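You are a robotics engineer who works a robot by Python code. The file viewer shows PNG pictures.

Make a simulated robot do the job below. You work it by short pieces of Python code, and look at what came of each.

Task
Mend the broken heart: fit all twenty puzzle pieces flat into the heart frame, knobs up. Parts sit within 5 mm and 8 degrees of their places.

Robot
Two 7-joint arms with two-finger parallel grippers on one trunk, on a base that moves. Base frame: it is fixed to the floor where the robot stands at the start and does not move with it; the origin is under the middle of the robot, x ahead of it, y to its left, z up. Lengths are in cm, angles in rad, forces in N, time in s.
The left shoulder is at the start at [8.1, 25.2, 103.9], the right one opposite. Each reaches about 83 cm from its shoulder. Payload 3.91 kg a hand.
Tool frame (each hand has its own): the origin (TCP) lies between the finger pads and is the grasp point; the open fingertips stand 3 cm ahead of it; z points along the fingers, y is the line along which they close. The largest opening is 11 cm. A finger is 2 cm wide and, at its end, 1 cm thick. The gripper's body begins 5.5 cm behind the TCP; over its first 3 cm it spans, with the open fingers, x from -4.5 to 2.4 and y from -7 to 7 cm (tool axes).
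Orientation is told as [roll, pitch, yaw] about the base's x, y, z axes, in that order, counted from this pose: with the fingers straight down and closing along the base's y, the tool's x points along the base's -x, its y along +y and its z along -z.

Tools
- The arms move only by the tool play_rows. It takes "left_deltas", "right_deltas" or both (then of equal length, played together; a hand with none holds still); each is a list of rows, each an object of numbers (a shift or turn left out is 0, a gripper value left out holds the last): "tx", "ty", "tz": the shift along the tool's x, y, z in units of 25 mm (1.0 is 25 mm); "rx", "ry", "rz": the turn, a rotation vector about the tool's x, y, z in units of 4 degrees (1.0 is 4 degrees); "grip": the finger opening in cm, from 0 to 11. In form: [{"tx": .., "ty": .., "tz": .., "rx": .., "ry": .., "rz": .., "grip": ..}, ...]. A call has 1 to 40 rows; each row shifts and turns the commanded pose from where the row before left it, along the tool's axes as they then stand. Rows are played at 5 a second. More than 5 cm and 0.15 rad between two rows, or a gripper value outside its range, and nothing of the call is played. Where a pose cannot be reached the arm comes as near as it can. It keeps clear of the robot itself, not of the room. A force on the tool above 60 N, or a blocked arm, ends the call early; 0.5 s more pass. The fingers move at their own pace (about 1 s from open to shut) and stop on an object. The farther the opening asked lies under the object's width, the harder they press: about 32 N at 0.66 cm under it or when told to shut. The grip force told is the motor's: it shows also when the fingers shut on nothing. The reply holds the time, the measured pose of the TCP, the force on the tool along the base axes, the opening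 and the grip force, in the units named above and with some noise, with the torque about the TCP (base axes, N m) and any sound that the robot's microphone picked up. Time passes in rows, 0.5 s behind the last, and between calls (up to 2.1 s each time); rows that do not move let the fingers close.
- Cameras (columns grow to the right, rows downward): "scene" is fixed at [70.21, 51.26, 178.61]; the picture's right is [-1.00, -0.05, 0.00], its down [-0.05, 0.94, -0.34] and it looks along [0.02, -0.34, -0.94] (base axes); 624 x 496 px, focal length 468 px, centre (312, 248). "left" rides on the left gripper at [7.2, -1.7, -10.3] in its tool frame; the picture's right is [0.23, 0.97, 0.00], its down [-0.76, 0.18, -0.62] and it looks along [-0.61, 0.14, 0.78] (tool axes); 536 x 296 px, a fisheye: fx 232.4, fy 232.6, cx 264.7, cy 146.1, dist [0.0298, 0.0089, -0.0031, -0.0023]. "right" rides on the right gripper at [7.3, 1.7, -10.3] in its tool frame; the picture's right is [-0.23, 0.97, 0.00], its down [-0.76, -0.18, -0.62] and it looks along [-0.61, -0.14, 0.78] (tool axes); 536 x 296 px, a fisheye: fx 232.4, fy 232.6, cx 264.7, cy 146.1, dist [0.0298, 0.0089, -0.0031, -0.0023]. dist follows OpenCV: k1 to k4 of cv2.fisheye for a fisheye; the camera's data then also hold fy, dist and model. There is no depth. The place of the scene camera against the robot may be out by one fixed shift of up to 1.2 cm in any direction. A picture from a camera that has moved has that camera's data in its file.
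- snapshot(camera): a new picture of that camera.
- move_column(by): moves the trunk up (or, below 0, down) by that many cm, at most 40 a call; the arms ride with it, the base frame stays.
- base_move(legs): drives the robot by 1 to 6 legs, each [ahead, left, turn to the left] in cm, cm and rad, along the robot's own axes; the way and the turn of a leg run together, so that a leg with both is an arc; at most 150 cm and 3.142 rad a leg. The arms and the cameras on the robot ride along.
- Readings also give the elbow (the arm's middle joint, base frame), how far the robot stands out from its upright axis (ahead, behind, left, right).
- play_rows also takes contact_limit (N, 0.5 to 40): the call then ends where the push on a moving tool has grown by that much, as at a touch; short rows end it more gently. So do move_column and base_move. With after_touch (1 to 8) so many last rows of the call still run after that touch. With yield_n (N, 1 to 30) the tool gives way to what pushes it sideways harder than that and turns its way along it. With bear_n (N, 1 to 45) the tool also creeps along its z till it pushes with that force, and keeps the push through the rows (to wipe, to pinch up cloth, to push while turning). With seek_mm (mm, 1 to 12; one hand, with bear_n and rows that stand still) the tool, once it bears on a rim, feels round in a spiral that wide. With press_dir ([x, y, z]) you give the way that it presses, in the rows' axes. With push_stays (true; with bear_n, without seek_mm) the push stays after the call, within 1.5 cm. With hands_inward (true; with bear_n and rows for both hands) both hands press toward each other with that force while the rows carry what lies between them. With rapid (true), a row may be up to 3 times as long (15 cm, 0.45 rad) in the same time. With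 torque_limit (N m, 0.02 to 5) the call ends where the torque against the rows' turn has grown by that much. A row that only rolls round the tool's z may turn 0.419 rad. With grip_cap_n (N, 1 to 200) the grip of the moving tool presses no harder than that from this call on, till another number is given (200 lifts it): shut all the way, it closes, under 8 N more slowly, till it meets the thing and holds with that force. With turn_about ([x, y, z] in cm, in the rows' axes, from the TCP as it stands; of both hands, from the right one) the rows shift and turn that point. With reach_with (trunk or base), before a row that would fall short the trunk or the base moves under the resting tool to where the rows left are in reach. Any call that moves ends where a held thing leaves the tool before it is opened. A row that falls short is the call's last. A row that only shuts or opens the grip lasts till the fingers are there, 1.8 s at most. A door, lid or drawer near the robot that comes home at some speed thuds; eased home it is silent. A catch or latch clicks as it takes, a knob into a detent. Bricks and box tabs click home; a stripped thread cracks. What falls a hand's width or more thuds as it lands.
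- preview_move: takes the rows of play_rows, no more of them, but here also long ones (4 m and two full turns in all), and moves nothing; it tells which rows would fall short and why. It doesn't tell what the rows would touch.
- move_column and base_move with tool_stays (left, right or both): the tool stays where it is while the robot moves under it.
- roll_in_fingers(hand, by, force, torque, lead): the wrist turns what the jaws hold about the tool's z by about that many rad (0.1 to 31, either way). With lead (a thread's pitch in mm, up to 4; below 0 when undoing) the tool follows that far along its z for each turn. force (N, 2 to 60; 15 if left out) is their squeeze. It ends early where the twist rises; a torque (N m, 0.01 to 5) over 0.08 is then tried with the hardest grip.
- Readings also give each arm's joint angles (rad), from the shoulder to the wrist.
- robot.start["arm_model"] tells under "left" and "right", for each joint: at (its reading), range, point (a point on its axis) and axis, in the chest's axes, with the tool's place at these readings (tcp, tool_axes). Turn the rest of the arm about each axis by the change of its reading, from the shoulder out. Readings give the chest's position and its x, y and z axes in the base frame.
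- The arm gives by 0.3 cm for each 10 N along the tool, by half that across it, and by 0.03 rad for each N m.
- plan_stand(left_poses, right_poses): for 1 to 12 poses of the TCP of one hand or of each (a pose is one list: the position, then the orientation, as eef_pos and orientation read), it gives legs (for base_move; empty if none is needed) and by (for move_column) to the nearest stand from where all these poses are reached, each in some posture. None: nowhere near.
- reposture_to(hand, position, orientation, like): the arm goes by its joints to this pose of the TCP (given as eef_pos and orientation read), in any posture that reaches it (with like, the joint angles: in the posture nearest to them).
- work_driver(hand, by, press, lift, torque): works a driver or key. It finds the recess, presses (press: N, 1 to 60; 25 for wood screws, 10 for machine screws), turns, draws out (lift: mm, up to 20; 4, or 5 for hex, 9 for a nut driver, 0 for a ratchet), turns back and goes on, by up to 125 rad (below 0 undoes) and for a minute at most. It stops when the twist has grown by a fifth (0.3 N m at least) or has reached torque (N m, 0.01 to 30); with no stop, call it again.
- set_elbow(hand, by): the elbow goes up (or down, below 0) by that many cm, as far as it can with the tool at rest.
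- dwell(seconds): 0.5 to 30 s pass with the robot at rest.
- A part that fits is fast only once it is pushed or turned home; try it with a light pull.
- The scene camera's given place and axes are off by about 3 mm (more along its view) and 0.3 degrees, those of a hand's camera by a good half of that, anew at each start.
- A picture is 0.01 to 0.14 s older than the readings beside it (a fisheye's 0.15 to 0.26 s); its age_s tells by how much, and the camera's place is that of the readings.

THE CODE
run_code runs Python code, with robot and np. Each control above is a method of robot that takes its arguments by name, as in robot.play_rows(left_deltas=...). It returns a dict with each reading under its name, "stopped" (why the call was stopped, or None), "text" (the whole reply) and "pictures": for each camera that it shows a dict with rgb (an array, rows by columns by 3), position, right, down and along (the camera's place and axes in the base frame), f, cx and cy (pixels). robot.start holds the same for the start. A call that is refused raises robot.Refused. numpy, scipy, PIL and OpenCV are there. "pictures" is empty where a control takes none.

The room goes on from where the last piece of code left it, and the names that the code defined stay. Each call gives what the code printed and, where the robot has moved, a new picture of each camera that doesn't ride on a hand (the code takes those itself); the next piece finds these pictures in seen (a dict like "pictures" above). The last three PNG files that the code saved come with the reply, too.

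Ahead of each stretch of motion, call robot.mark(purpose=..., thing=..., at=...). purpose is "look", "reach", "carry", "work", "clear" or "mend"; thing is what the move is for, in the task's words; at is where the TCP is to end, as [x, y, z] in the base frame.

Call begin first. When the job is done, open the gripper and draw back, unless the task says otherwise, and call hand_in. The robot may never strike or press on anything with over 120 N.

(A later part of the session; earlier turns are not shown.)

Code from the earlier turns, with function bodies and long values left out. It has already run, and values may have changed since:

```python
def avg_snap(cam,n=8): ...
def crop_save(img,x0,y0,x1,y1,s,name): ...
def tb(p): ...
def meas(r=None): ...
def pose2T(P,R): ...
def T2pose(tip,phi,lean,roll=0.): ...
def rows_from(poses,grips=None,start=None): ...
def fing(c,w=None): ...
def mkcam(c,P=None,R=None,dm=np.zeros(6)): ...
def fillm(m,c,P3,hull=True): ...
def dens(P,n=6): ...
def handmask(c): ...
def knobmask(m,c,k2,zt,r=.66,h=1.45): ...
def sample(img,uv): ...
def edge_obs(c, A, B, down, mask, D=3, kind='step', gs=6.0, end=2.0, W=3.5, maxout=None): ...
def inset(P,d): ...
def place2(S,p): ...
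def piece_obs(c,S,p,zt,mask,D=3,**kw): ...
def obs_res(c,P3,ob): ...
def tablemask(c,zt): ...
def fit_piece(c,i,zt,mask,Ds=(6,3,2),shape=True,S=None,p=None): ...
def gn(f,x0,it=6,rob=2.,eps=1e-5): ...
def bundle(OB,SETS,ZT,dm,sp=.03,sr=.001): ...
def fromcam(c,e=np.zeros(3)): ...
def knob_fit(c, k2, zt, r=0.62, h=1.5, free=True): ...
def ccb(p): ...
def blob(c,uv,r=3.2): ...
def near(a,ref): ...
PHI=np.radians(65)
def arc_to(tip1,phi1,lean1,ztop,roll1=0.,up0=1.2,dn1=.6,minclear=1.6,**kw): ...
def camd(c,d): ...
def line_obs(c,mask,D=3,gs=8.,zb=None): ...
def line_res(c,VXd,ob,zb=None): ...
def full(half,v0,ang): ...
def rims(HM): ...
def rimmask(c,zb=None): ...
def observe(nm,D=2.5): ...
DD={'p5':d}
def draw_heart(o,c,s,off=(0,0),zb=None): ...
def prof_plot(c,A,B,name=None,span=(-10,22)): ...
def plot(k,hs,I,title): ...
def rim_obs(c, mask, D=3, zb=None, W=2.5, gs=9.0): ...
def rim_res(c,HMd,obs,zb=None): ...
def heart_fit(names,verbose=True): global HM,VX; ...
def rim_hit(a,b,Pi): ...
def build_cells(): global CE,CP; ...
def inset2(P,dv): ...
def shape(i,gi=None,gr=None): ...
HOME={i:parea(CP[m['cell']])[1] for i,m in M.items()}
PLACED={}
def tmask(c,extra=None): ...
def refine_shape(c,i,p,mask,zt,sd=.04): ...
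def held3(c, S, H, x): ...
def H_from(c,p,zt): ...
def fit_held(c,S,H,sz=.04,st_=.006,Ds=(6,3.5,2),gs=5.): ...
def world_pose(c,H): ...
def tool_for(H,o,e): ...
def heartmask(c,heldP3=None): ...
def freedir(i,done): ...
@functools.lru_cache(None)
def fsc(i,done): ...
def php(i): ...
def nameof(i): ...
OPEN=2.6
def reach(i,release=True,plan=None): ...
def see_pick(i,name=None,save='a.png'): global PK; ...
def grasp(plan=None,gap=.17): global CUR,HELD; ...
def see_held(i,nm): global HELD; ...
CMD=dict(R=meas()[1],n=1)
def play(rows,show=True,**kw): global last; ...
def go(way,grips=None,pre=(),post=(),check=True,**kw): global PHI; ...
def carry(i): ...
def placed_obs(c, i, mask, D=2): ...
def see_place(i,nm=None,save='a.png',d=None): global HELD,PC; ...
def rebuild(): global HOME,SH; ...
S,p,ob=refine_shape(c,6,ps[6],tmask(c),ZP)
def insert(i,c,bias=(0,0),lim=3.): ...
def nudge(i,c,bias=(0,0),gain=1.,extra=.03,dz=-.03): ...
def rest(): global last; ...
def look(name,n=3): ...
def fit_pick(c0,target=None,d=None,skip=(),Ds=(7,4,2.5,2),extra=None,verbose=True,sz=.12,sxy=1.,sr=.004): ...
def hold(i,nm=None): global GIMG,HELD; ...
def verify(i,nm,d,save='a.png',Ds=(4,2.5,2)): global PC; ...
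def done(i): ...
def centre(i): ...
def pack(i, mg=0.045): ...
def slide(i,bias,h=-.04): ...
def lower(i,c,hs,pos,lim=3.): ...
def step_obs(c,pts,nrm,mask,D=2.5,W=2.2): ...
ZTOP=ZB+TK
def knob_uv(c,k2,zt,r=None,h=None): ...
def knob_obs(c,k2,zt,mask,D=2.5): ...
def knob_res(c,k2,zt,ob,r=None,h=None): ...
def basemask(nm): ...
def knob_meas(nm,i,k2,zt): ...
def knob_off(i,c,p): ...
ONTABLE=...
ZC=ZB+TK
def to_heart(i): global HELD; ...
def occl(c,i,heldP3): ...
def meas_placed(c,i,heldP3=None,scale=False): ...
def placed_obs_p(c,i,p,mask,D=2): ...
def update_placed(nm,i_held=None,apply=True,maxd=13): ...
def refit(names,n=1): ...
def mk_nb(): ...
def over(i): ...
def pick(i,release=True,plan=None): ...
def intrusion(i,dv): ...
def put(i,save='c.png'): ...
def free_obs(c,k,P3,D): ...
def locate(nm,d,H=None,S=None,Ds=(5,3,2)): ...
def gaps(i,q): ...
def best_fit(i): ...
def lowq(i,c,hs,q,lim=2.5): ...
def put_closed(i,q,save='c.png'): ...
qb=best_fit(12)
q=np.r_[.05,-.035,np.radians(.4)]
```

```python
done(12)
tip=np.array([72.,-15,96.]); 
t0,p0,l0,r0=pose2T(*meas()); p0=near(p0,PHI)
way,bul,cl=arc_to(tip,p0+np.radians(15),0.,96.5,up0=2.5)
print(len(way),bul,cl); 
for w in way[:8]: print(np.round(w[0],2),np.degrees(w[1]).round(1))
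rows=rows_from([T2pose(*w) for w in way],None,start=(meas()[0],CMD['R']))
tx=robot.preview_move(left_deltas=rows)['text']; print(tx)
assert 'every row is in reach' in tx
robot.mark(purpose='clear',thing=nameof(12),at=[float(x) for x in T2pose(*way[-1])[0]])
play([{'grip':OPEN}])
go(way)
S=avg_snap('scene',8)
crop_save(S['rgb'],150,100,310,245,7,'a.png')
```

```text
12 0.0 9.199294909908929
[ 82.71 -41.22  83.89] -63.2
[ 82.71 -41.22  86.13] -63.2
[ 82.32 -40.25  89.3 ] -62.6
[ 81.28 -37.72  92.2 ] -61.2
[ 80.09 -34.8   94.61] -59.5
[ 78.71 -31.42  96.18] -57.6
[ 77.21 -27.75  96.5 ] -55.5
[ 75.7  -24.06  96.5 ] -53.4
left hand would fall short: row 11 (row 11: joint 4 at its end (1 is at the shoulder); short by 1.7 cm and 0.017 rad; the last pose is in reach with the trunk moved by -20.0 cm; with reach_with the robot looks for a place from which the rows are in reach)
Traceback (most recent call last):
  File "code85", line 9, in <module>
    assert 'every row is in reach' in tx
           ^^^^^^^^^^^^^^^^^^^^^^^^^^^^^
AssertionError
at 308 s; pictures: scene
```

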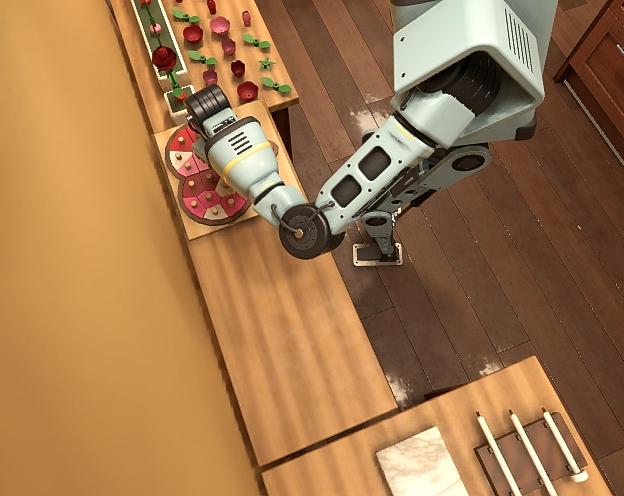

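```python
cam=np.array([70.21,51.26,178.61])
hp=np.array([tb(np.r_[np.array(PLACED[i][:2]),ZTOP]) for i in PLACED]) if False else None
ring=[tb(np.array([83+13*np.cos(a),-41+15*np.sin(a),81.1])) for a in np.linspace(0,2*np.pi,24)]
def occl(tip):
    b=tb(np.array(tip,float)); m=1e9
    for p in ring:
        for h in (0,8,16,26):
            s=(b[2]+h-p[2])/(cam[2]-p[2]); x=p+(cam-p)*s
            m=min(m,np.linalg.norm(x[:2]-b[:2]))
    return m
for tip in ([76,-19,94],[72,-22,94],[68,-25,94],[66,-30,94],[64,-36,94],[62,-28,94],[62,-41,94]):
  for dp in (0,15):
    way,bul,cl=arc_to(tip,p0+np.radians(dp),0.,94.5,up0=2.5)
    rows=rows_from([T2pose(*w) for w in way],None,start=(meas()[0],CMD['R']))
    tx=robot.preview_move(left_deltas=rows)['text']
    print(tip,dp,len(rows),round(occl(tip),1),tx[:110])
```

```text
[76, -19, 94] 0 10 0.1 every row is in reach
[76, -19, 94] 15 10 0.1 every row is in reach
[72, -22, 94] 0 10 2.6 every row is in reach
[72, -22, 94] 15 10 2.6 every row is in reach
[68, -25, 94] 0 10 5.7 left hand would fall short: row 8, 9 (row 8: joint 4 at its end (1 is at the shoulder); short by 1.5 cm and 0.
[68, -25, 94] 15 10 5.7 left hand would fall short: row 8, 9 (row 8: joint 4 at its end (1 is at the shoulder); short by 1.5 cm and 0.
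[66, -30, 94] 0 10 6.3 left hand would fall short: row 8, 9 (row 8: joint 4 at its end (1 is at the shoulder); short by 0.9 cm and 0.
[66, -30, 94] 15 10 6.3 left hand would fall short: row 8, 9 (row 8: joint 4 at its end (1 is at the shoulder); short by 0.9 cm and 0.
[64, -36, 94] 0 10 8.2 left hand would fall short: row 9 (row 9: joint 4 at its end (1 is at the shoulder); short by 1.0 cm and 0.0 r
[64, -36, 94] 15 10 8.2 left hand would fall short: row 9 (row 9: joint 4 at its end (1 is at the shoulder); short by 1.0 cm and 0.017
[62, -28, 94] 0 11 10.7 left hand would fall short: row 8, 9, 10 (row 8: joint 4 at its end (1 is at the shoulder); short by 2.2 cm an
[62, -28, 94] 15 11 10.7 left hand would fall short: row 8, 9, 10 (row 8: joint 4 at its end (1 is at the shoulder); short by 2.2 cm an
[62, -41, 94] 0 10 11.2 every row is in reach
[62, -41, 94] 15 10 11.2 every row is in reach
at 308 s; pictures: scene
```

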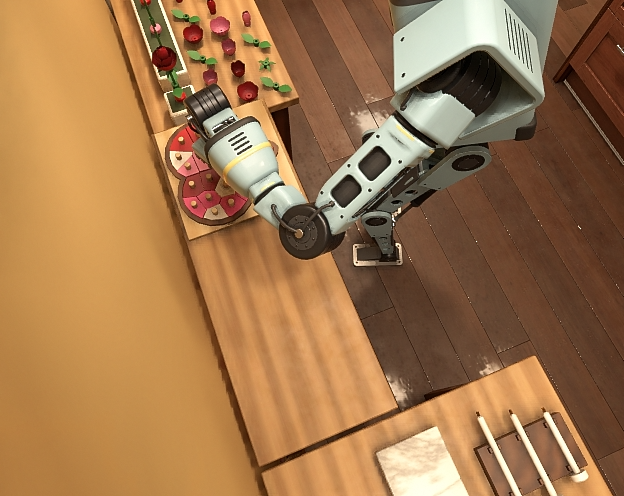

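```python
tip=[62,-42,93.5]
way,bul,cl=arc_to(tip,p0,0.,94.,up0=2.5)
rows=rows_from([T2pose(*w) for w in way],None,start=(meas()[0],CMD['R']))
tx=robot.preview_move(left_deltas=rows)['text']; print(tx)
assert 'every row is in reach' in tx
robot.mark(purpose='clear',thing=nameof(12),at=[float(x) for x in T2pose(*way[-1])[0]])
play([{'grip':OPEN}])
n=len(way); grips=[OPEN]*3+list(np.linspace(OPEN,7.,n-3))
go(way,grips)
S=avg_snap('scene',8)
crop_save(S['rgb'],150,100,310,245,7,'a.png')
Lp=robot.snapshot(camera='left')['pictures']['left']
from PIL import Image
Image.fromarray(Lp['rgb']).resize((1608,888),Image.LANCZOS).save('b.png')
```

```text
every row is in reach
t=308.7 tip [ 82.71 -41.22  82.81] phi -63.20 lean -0.06 roll -0.46 F [-0.3, 0.2, 0.5] M [0.01, 0.0, 0.02] grip 2.55 0.1 q [ 1.03  0.59 -0.96  1.77  0.93 -1.73  0.23]  
t=311.1 tip [ 61.98 -41.97  93.43] phi -63.09 lean -0.00 roll 0.06 F [0.2, -0.4, 0.7] M [0.02, -0.01, 0.02] grip 6.96 0.0 q [ 1.45  0.54 -1.46  2.42  1.25 -1.76  1.15]  
   off target [-0.02  0.03 -0.07]
at 311 s; pictures: scene, a.png, b.png
```

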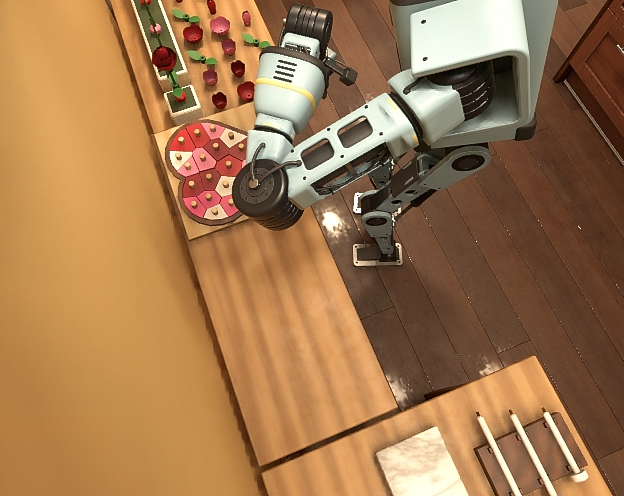

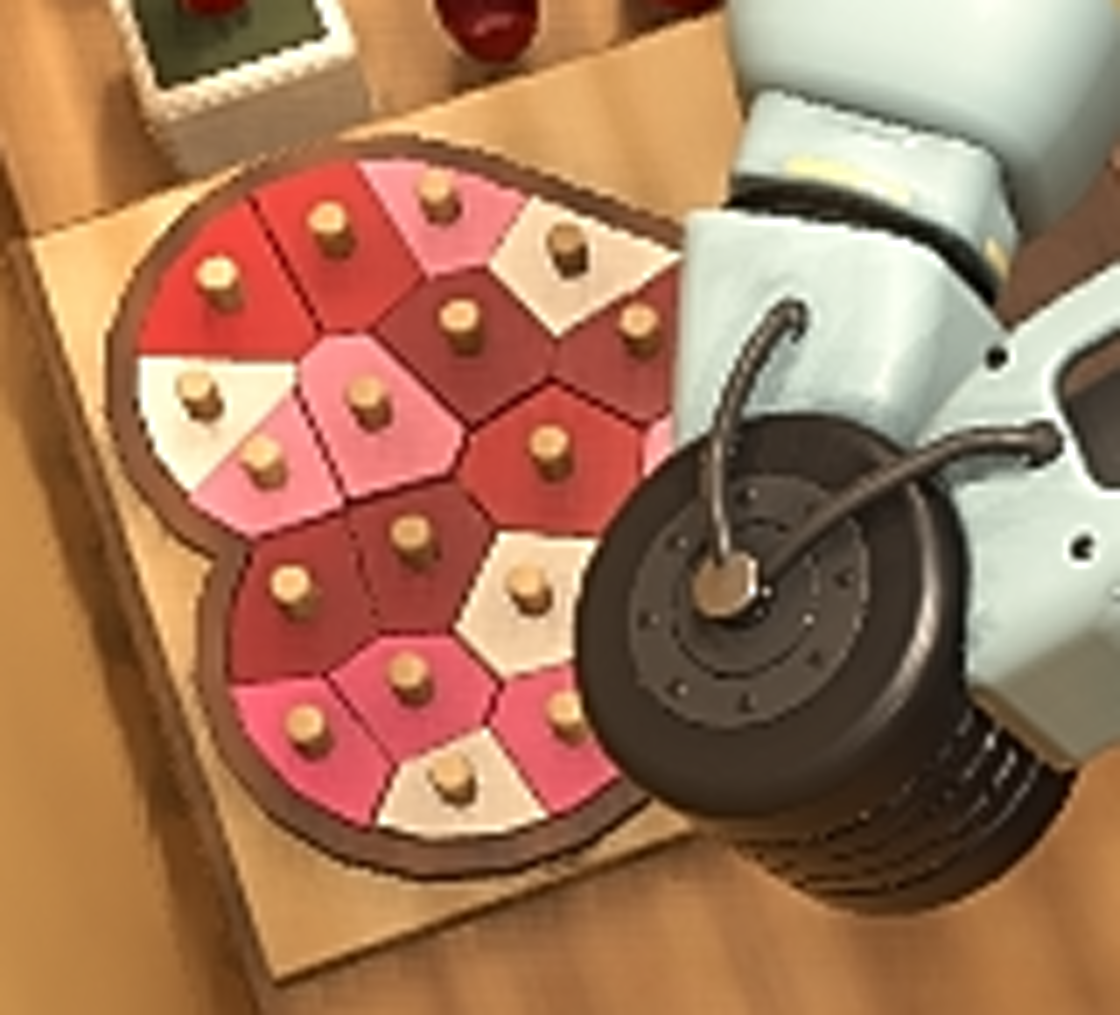

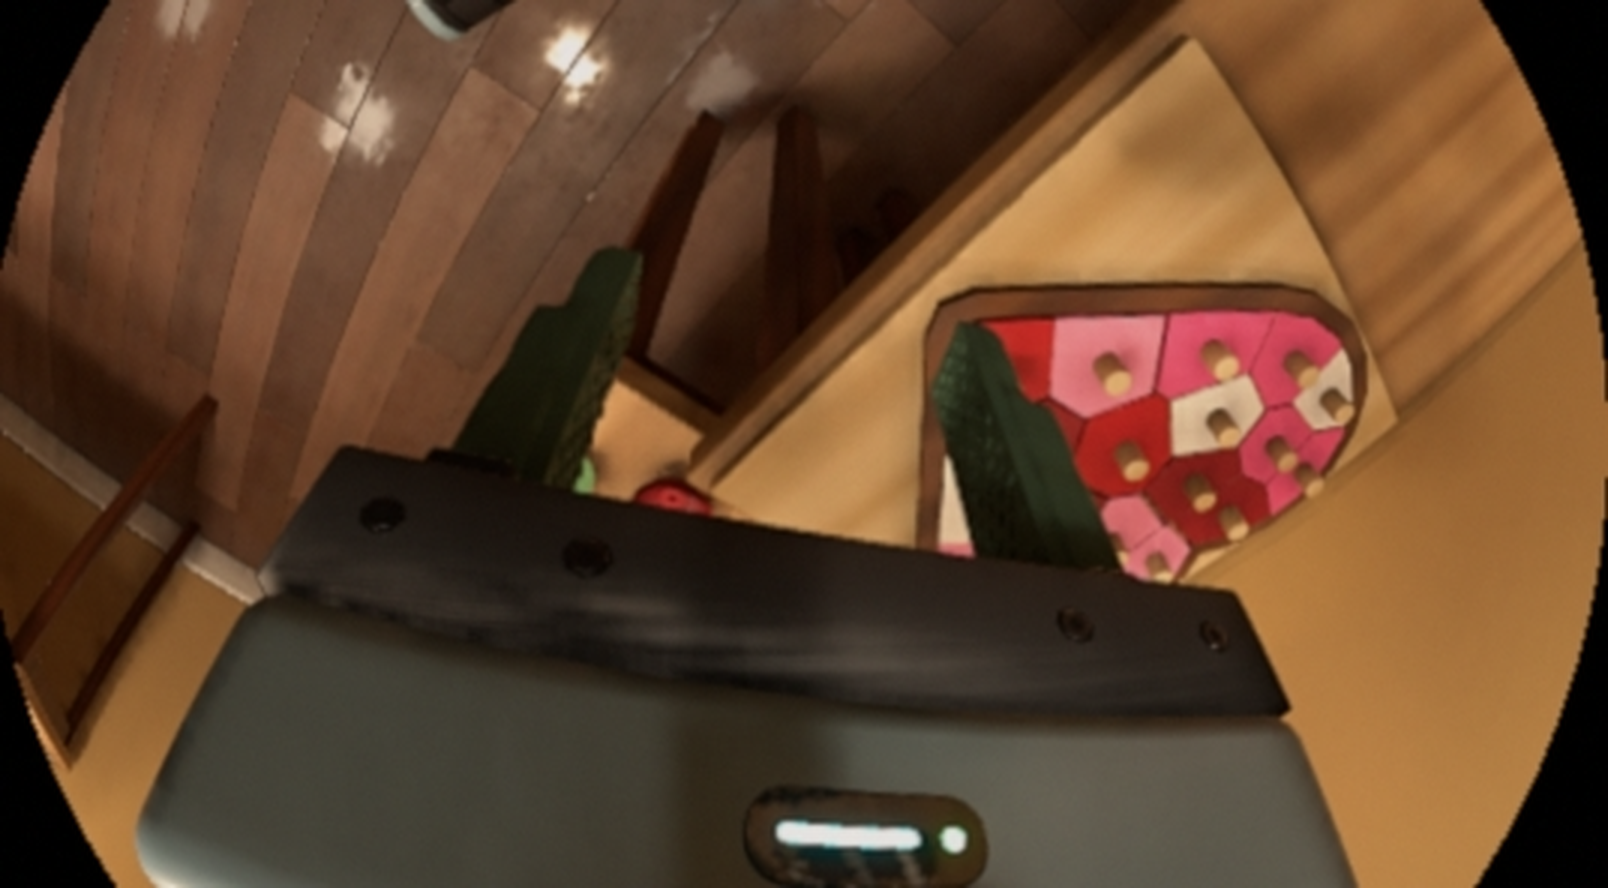

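```python
print(len(PLACED), ONTABLE)
for i in sorted(PLACED):
    try: print(i,nameof(i),np.round(PLACED[i],3), np.round(np.array(HOME[i]).ravel()[:4],2) if not isinstance(HOME[i],dict) else list(HOME[i].keys()))
    except Exception as e: print(i,e)
s0=robot.start['pictures']['scene']['rgb']
a=Image.fromarray(np.asarray(s0).astype(np.uint8)); b=Image.fromarray(np.clip(S['rgb'],0,255).astype(np.uint8))
W=Image.new('RGB',(2*936,744)); W.paste(a.resize((936,744),Image.LANCZOS),(0,0)); W.paste(b.resize((936,744),Image.LANCZOS),(936,0)); W.save('a.png')
W=Image.new('RGB',(2*900,1000)); W.paste(a.crop((120,0,300,200)).resize((900,1000),Image.LANCZOS),(0,0)); W.paste(b.crop((120,0,300,200)).resize((900,1000),Image.LANCZOS),(900,0)); W.save('b.png')
```

```text
20 set()
0 pink puzzle piece 4 [ 81.16 -35.7   -0.  ] [ 81.18 -35.75]
1 dark red puzzle piece 15 [ 92.32 -40.23  -0.01] [ 92.27 -40.33]
2 red puzzle piece 8 [ 87.03 -53.18   0.  ] [ 87.09 -53.06]
3 dark red puzzle piece 11 [ 84.01 -47.77  -0.02] [ 84.03 -47.68]
4 white puzzle piece 5 [ 79.77 -49.46  -0.01] [ 79.73 -49.33]
5 red puzzle piece 1 [ 74.25 -43.56   0.  ] [ 74.25 -43.49]
6 dark red puzzle piece 2 [ 78.46 -45.41   0.01] [ 78.42 -45.29]
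7 light pink puzzle piece 7 [ 83.22 -53.11   0.  ] [ 83.27 -53.01]
8 white puzzle piece 13 [ 85.01 -37.49   0.02] [ 85.05 -37.54]
9 light pink puzzle piece 19 [ 87.87 -46.22  -0.01] [ 87.82 -46.1 ]
10 hot pink puzzle piece 12 [ 89.67 -35.78  -0.  ] [ 89.59 -35.86]
11 red puzzle piece 14 [ 91.14 -52.5    0.01] [ 91.14 -52.45]
12 red puzzle piece 20 [ 82.79 -42.08   0.01] [ 82.77 -42.1 ]
13 dark red puzzle piece 16 [ 88.02 -40.59  -0.01] [ 88.   -40.67]
14 hot pink puzzle piece 6 [ 85.25 -32.57  -0.  ] [ 85.3  -32.61]
15 hot pink puzzle piece 10 [ 93.19 -35.22   0.01] [ 93.16 -35.21]
16 white puzzle piece 9 [ 89.41 -31.79  -0.02] [ 89.47 -31.82]
17 light pink puzzle piece 18 [ 91.78 -45.32   0.  ] [ 91.68 -45.26]
18 light pink puzzle piece 3 [ 77.68 -39.91   0.02] [ 77.71 -39.74]
19 white puzzle piece 17 [ 93.09 -48.66  -0.01] [ 93.08 -48.57]
at 311 s; pictures: a.png, b.png
```

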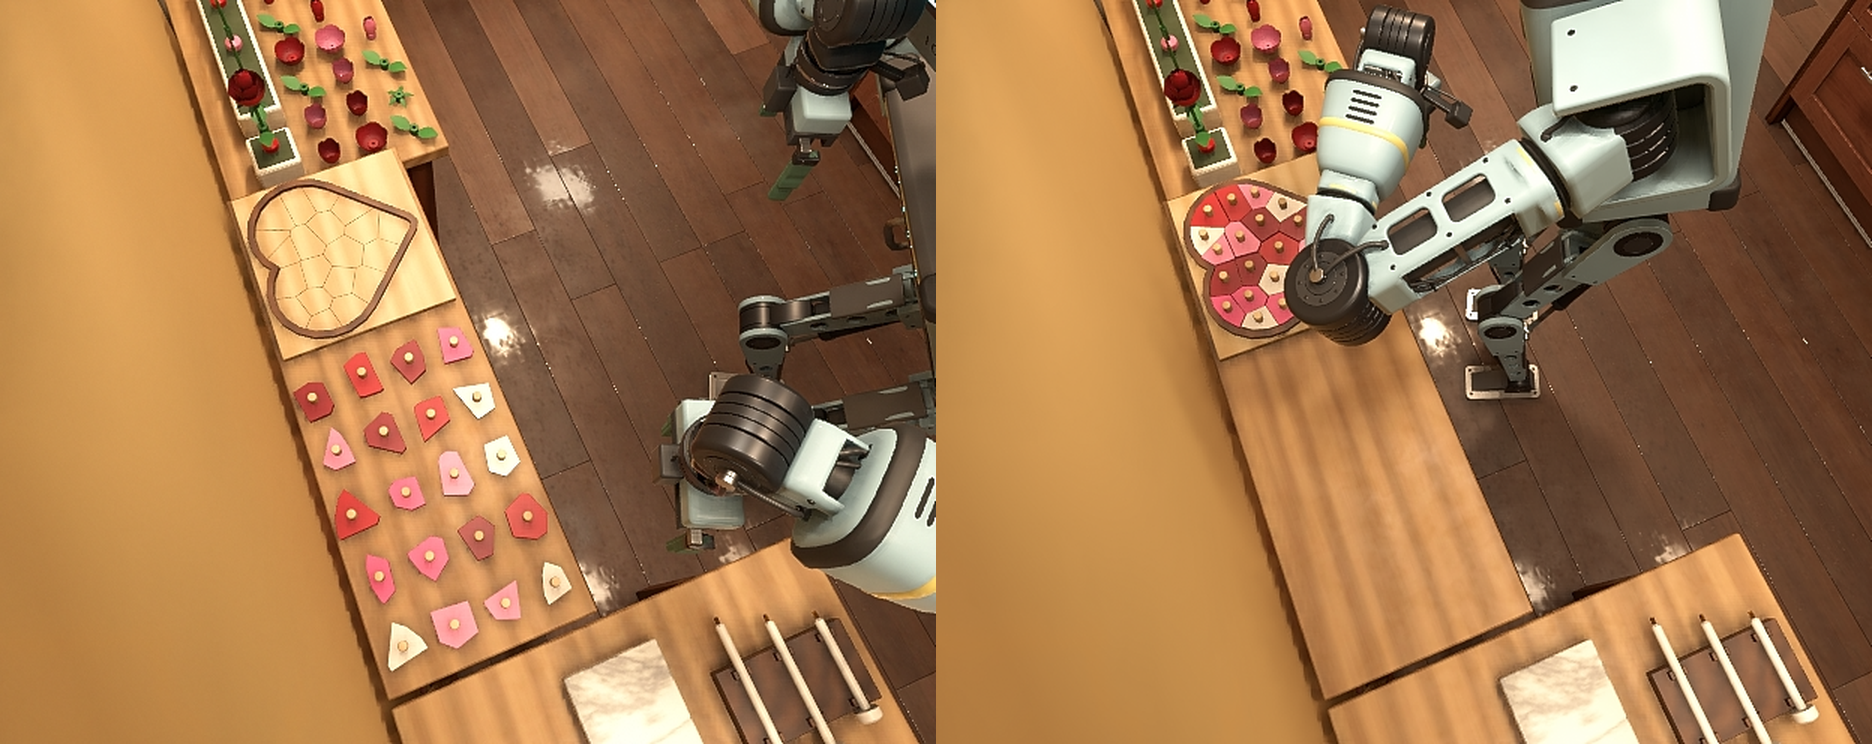

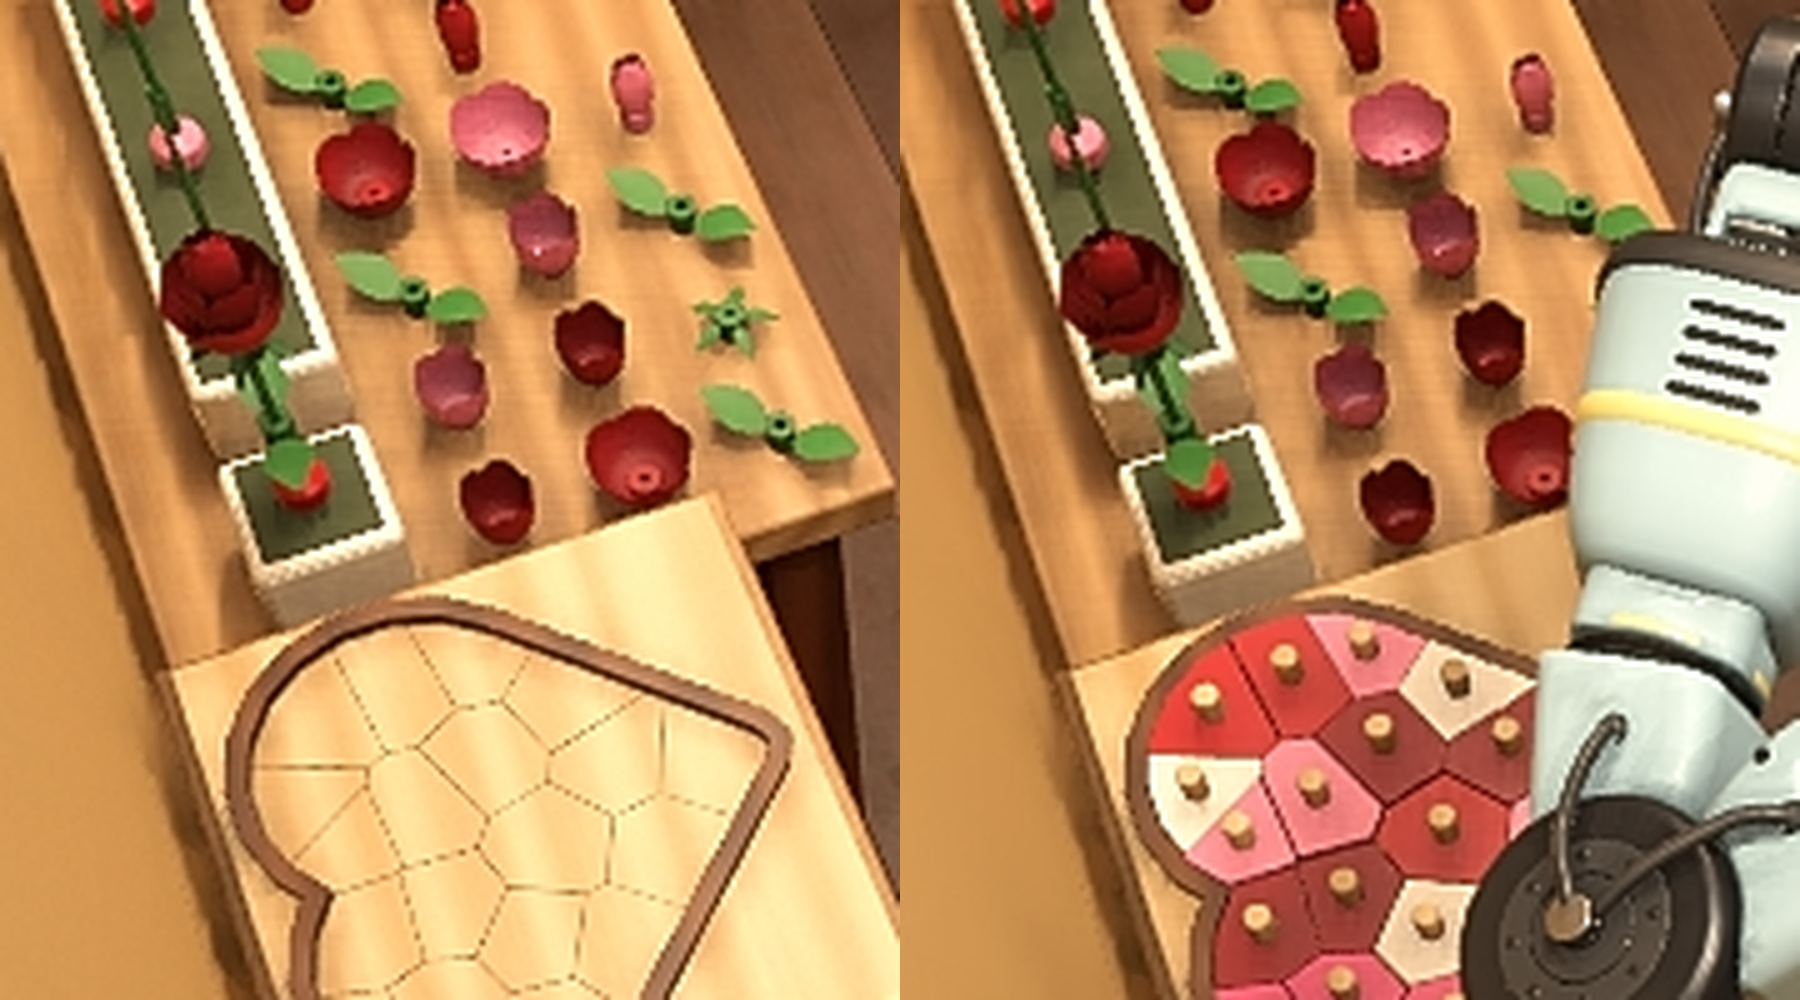

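Request:
hand_in()

```text
Handed in.
```

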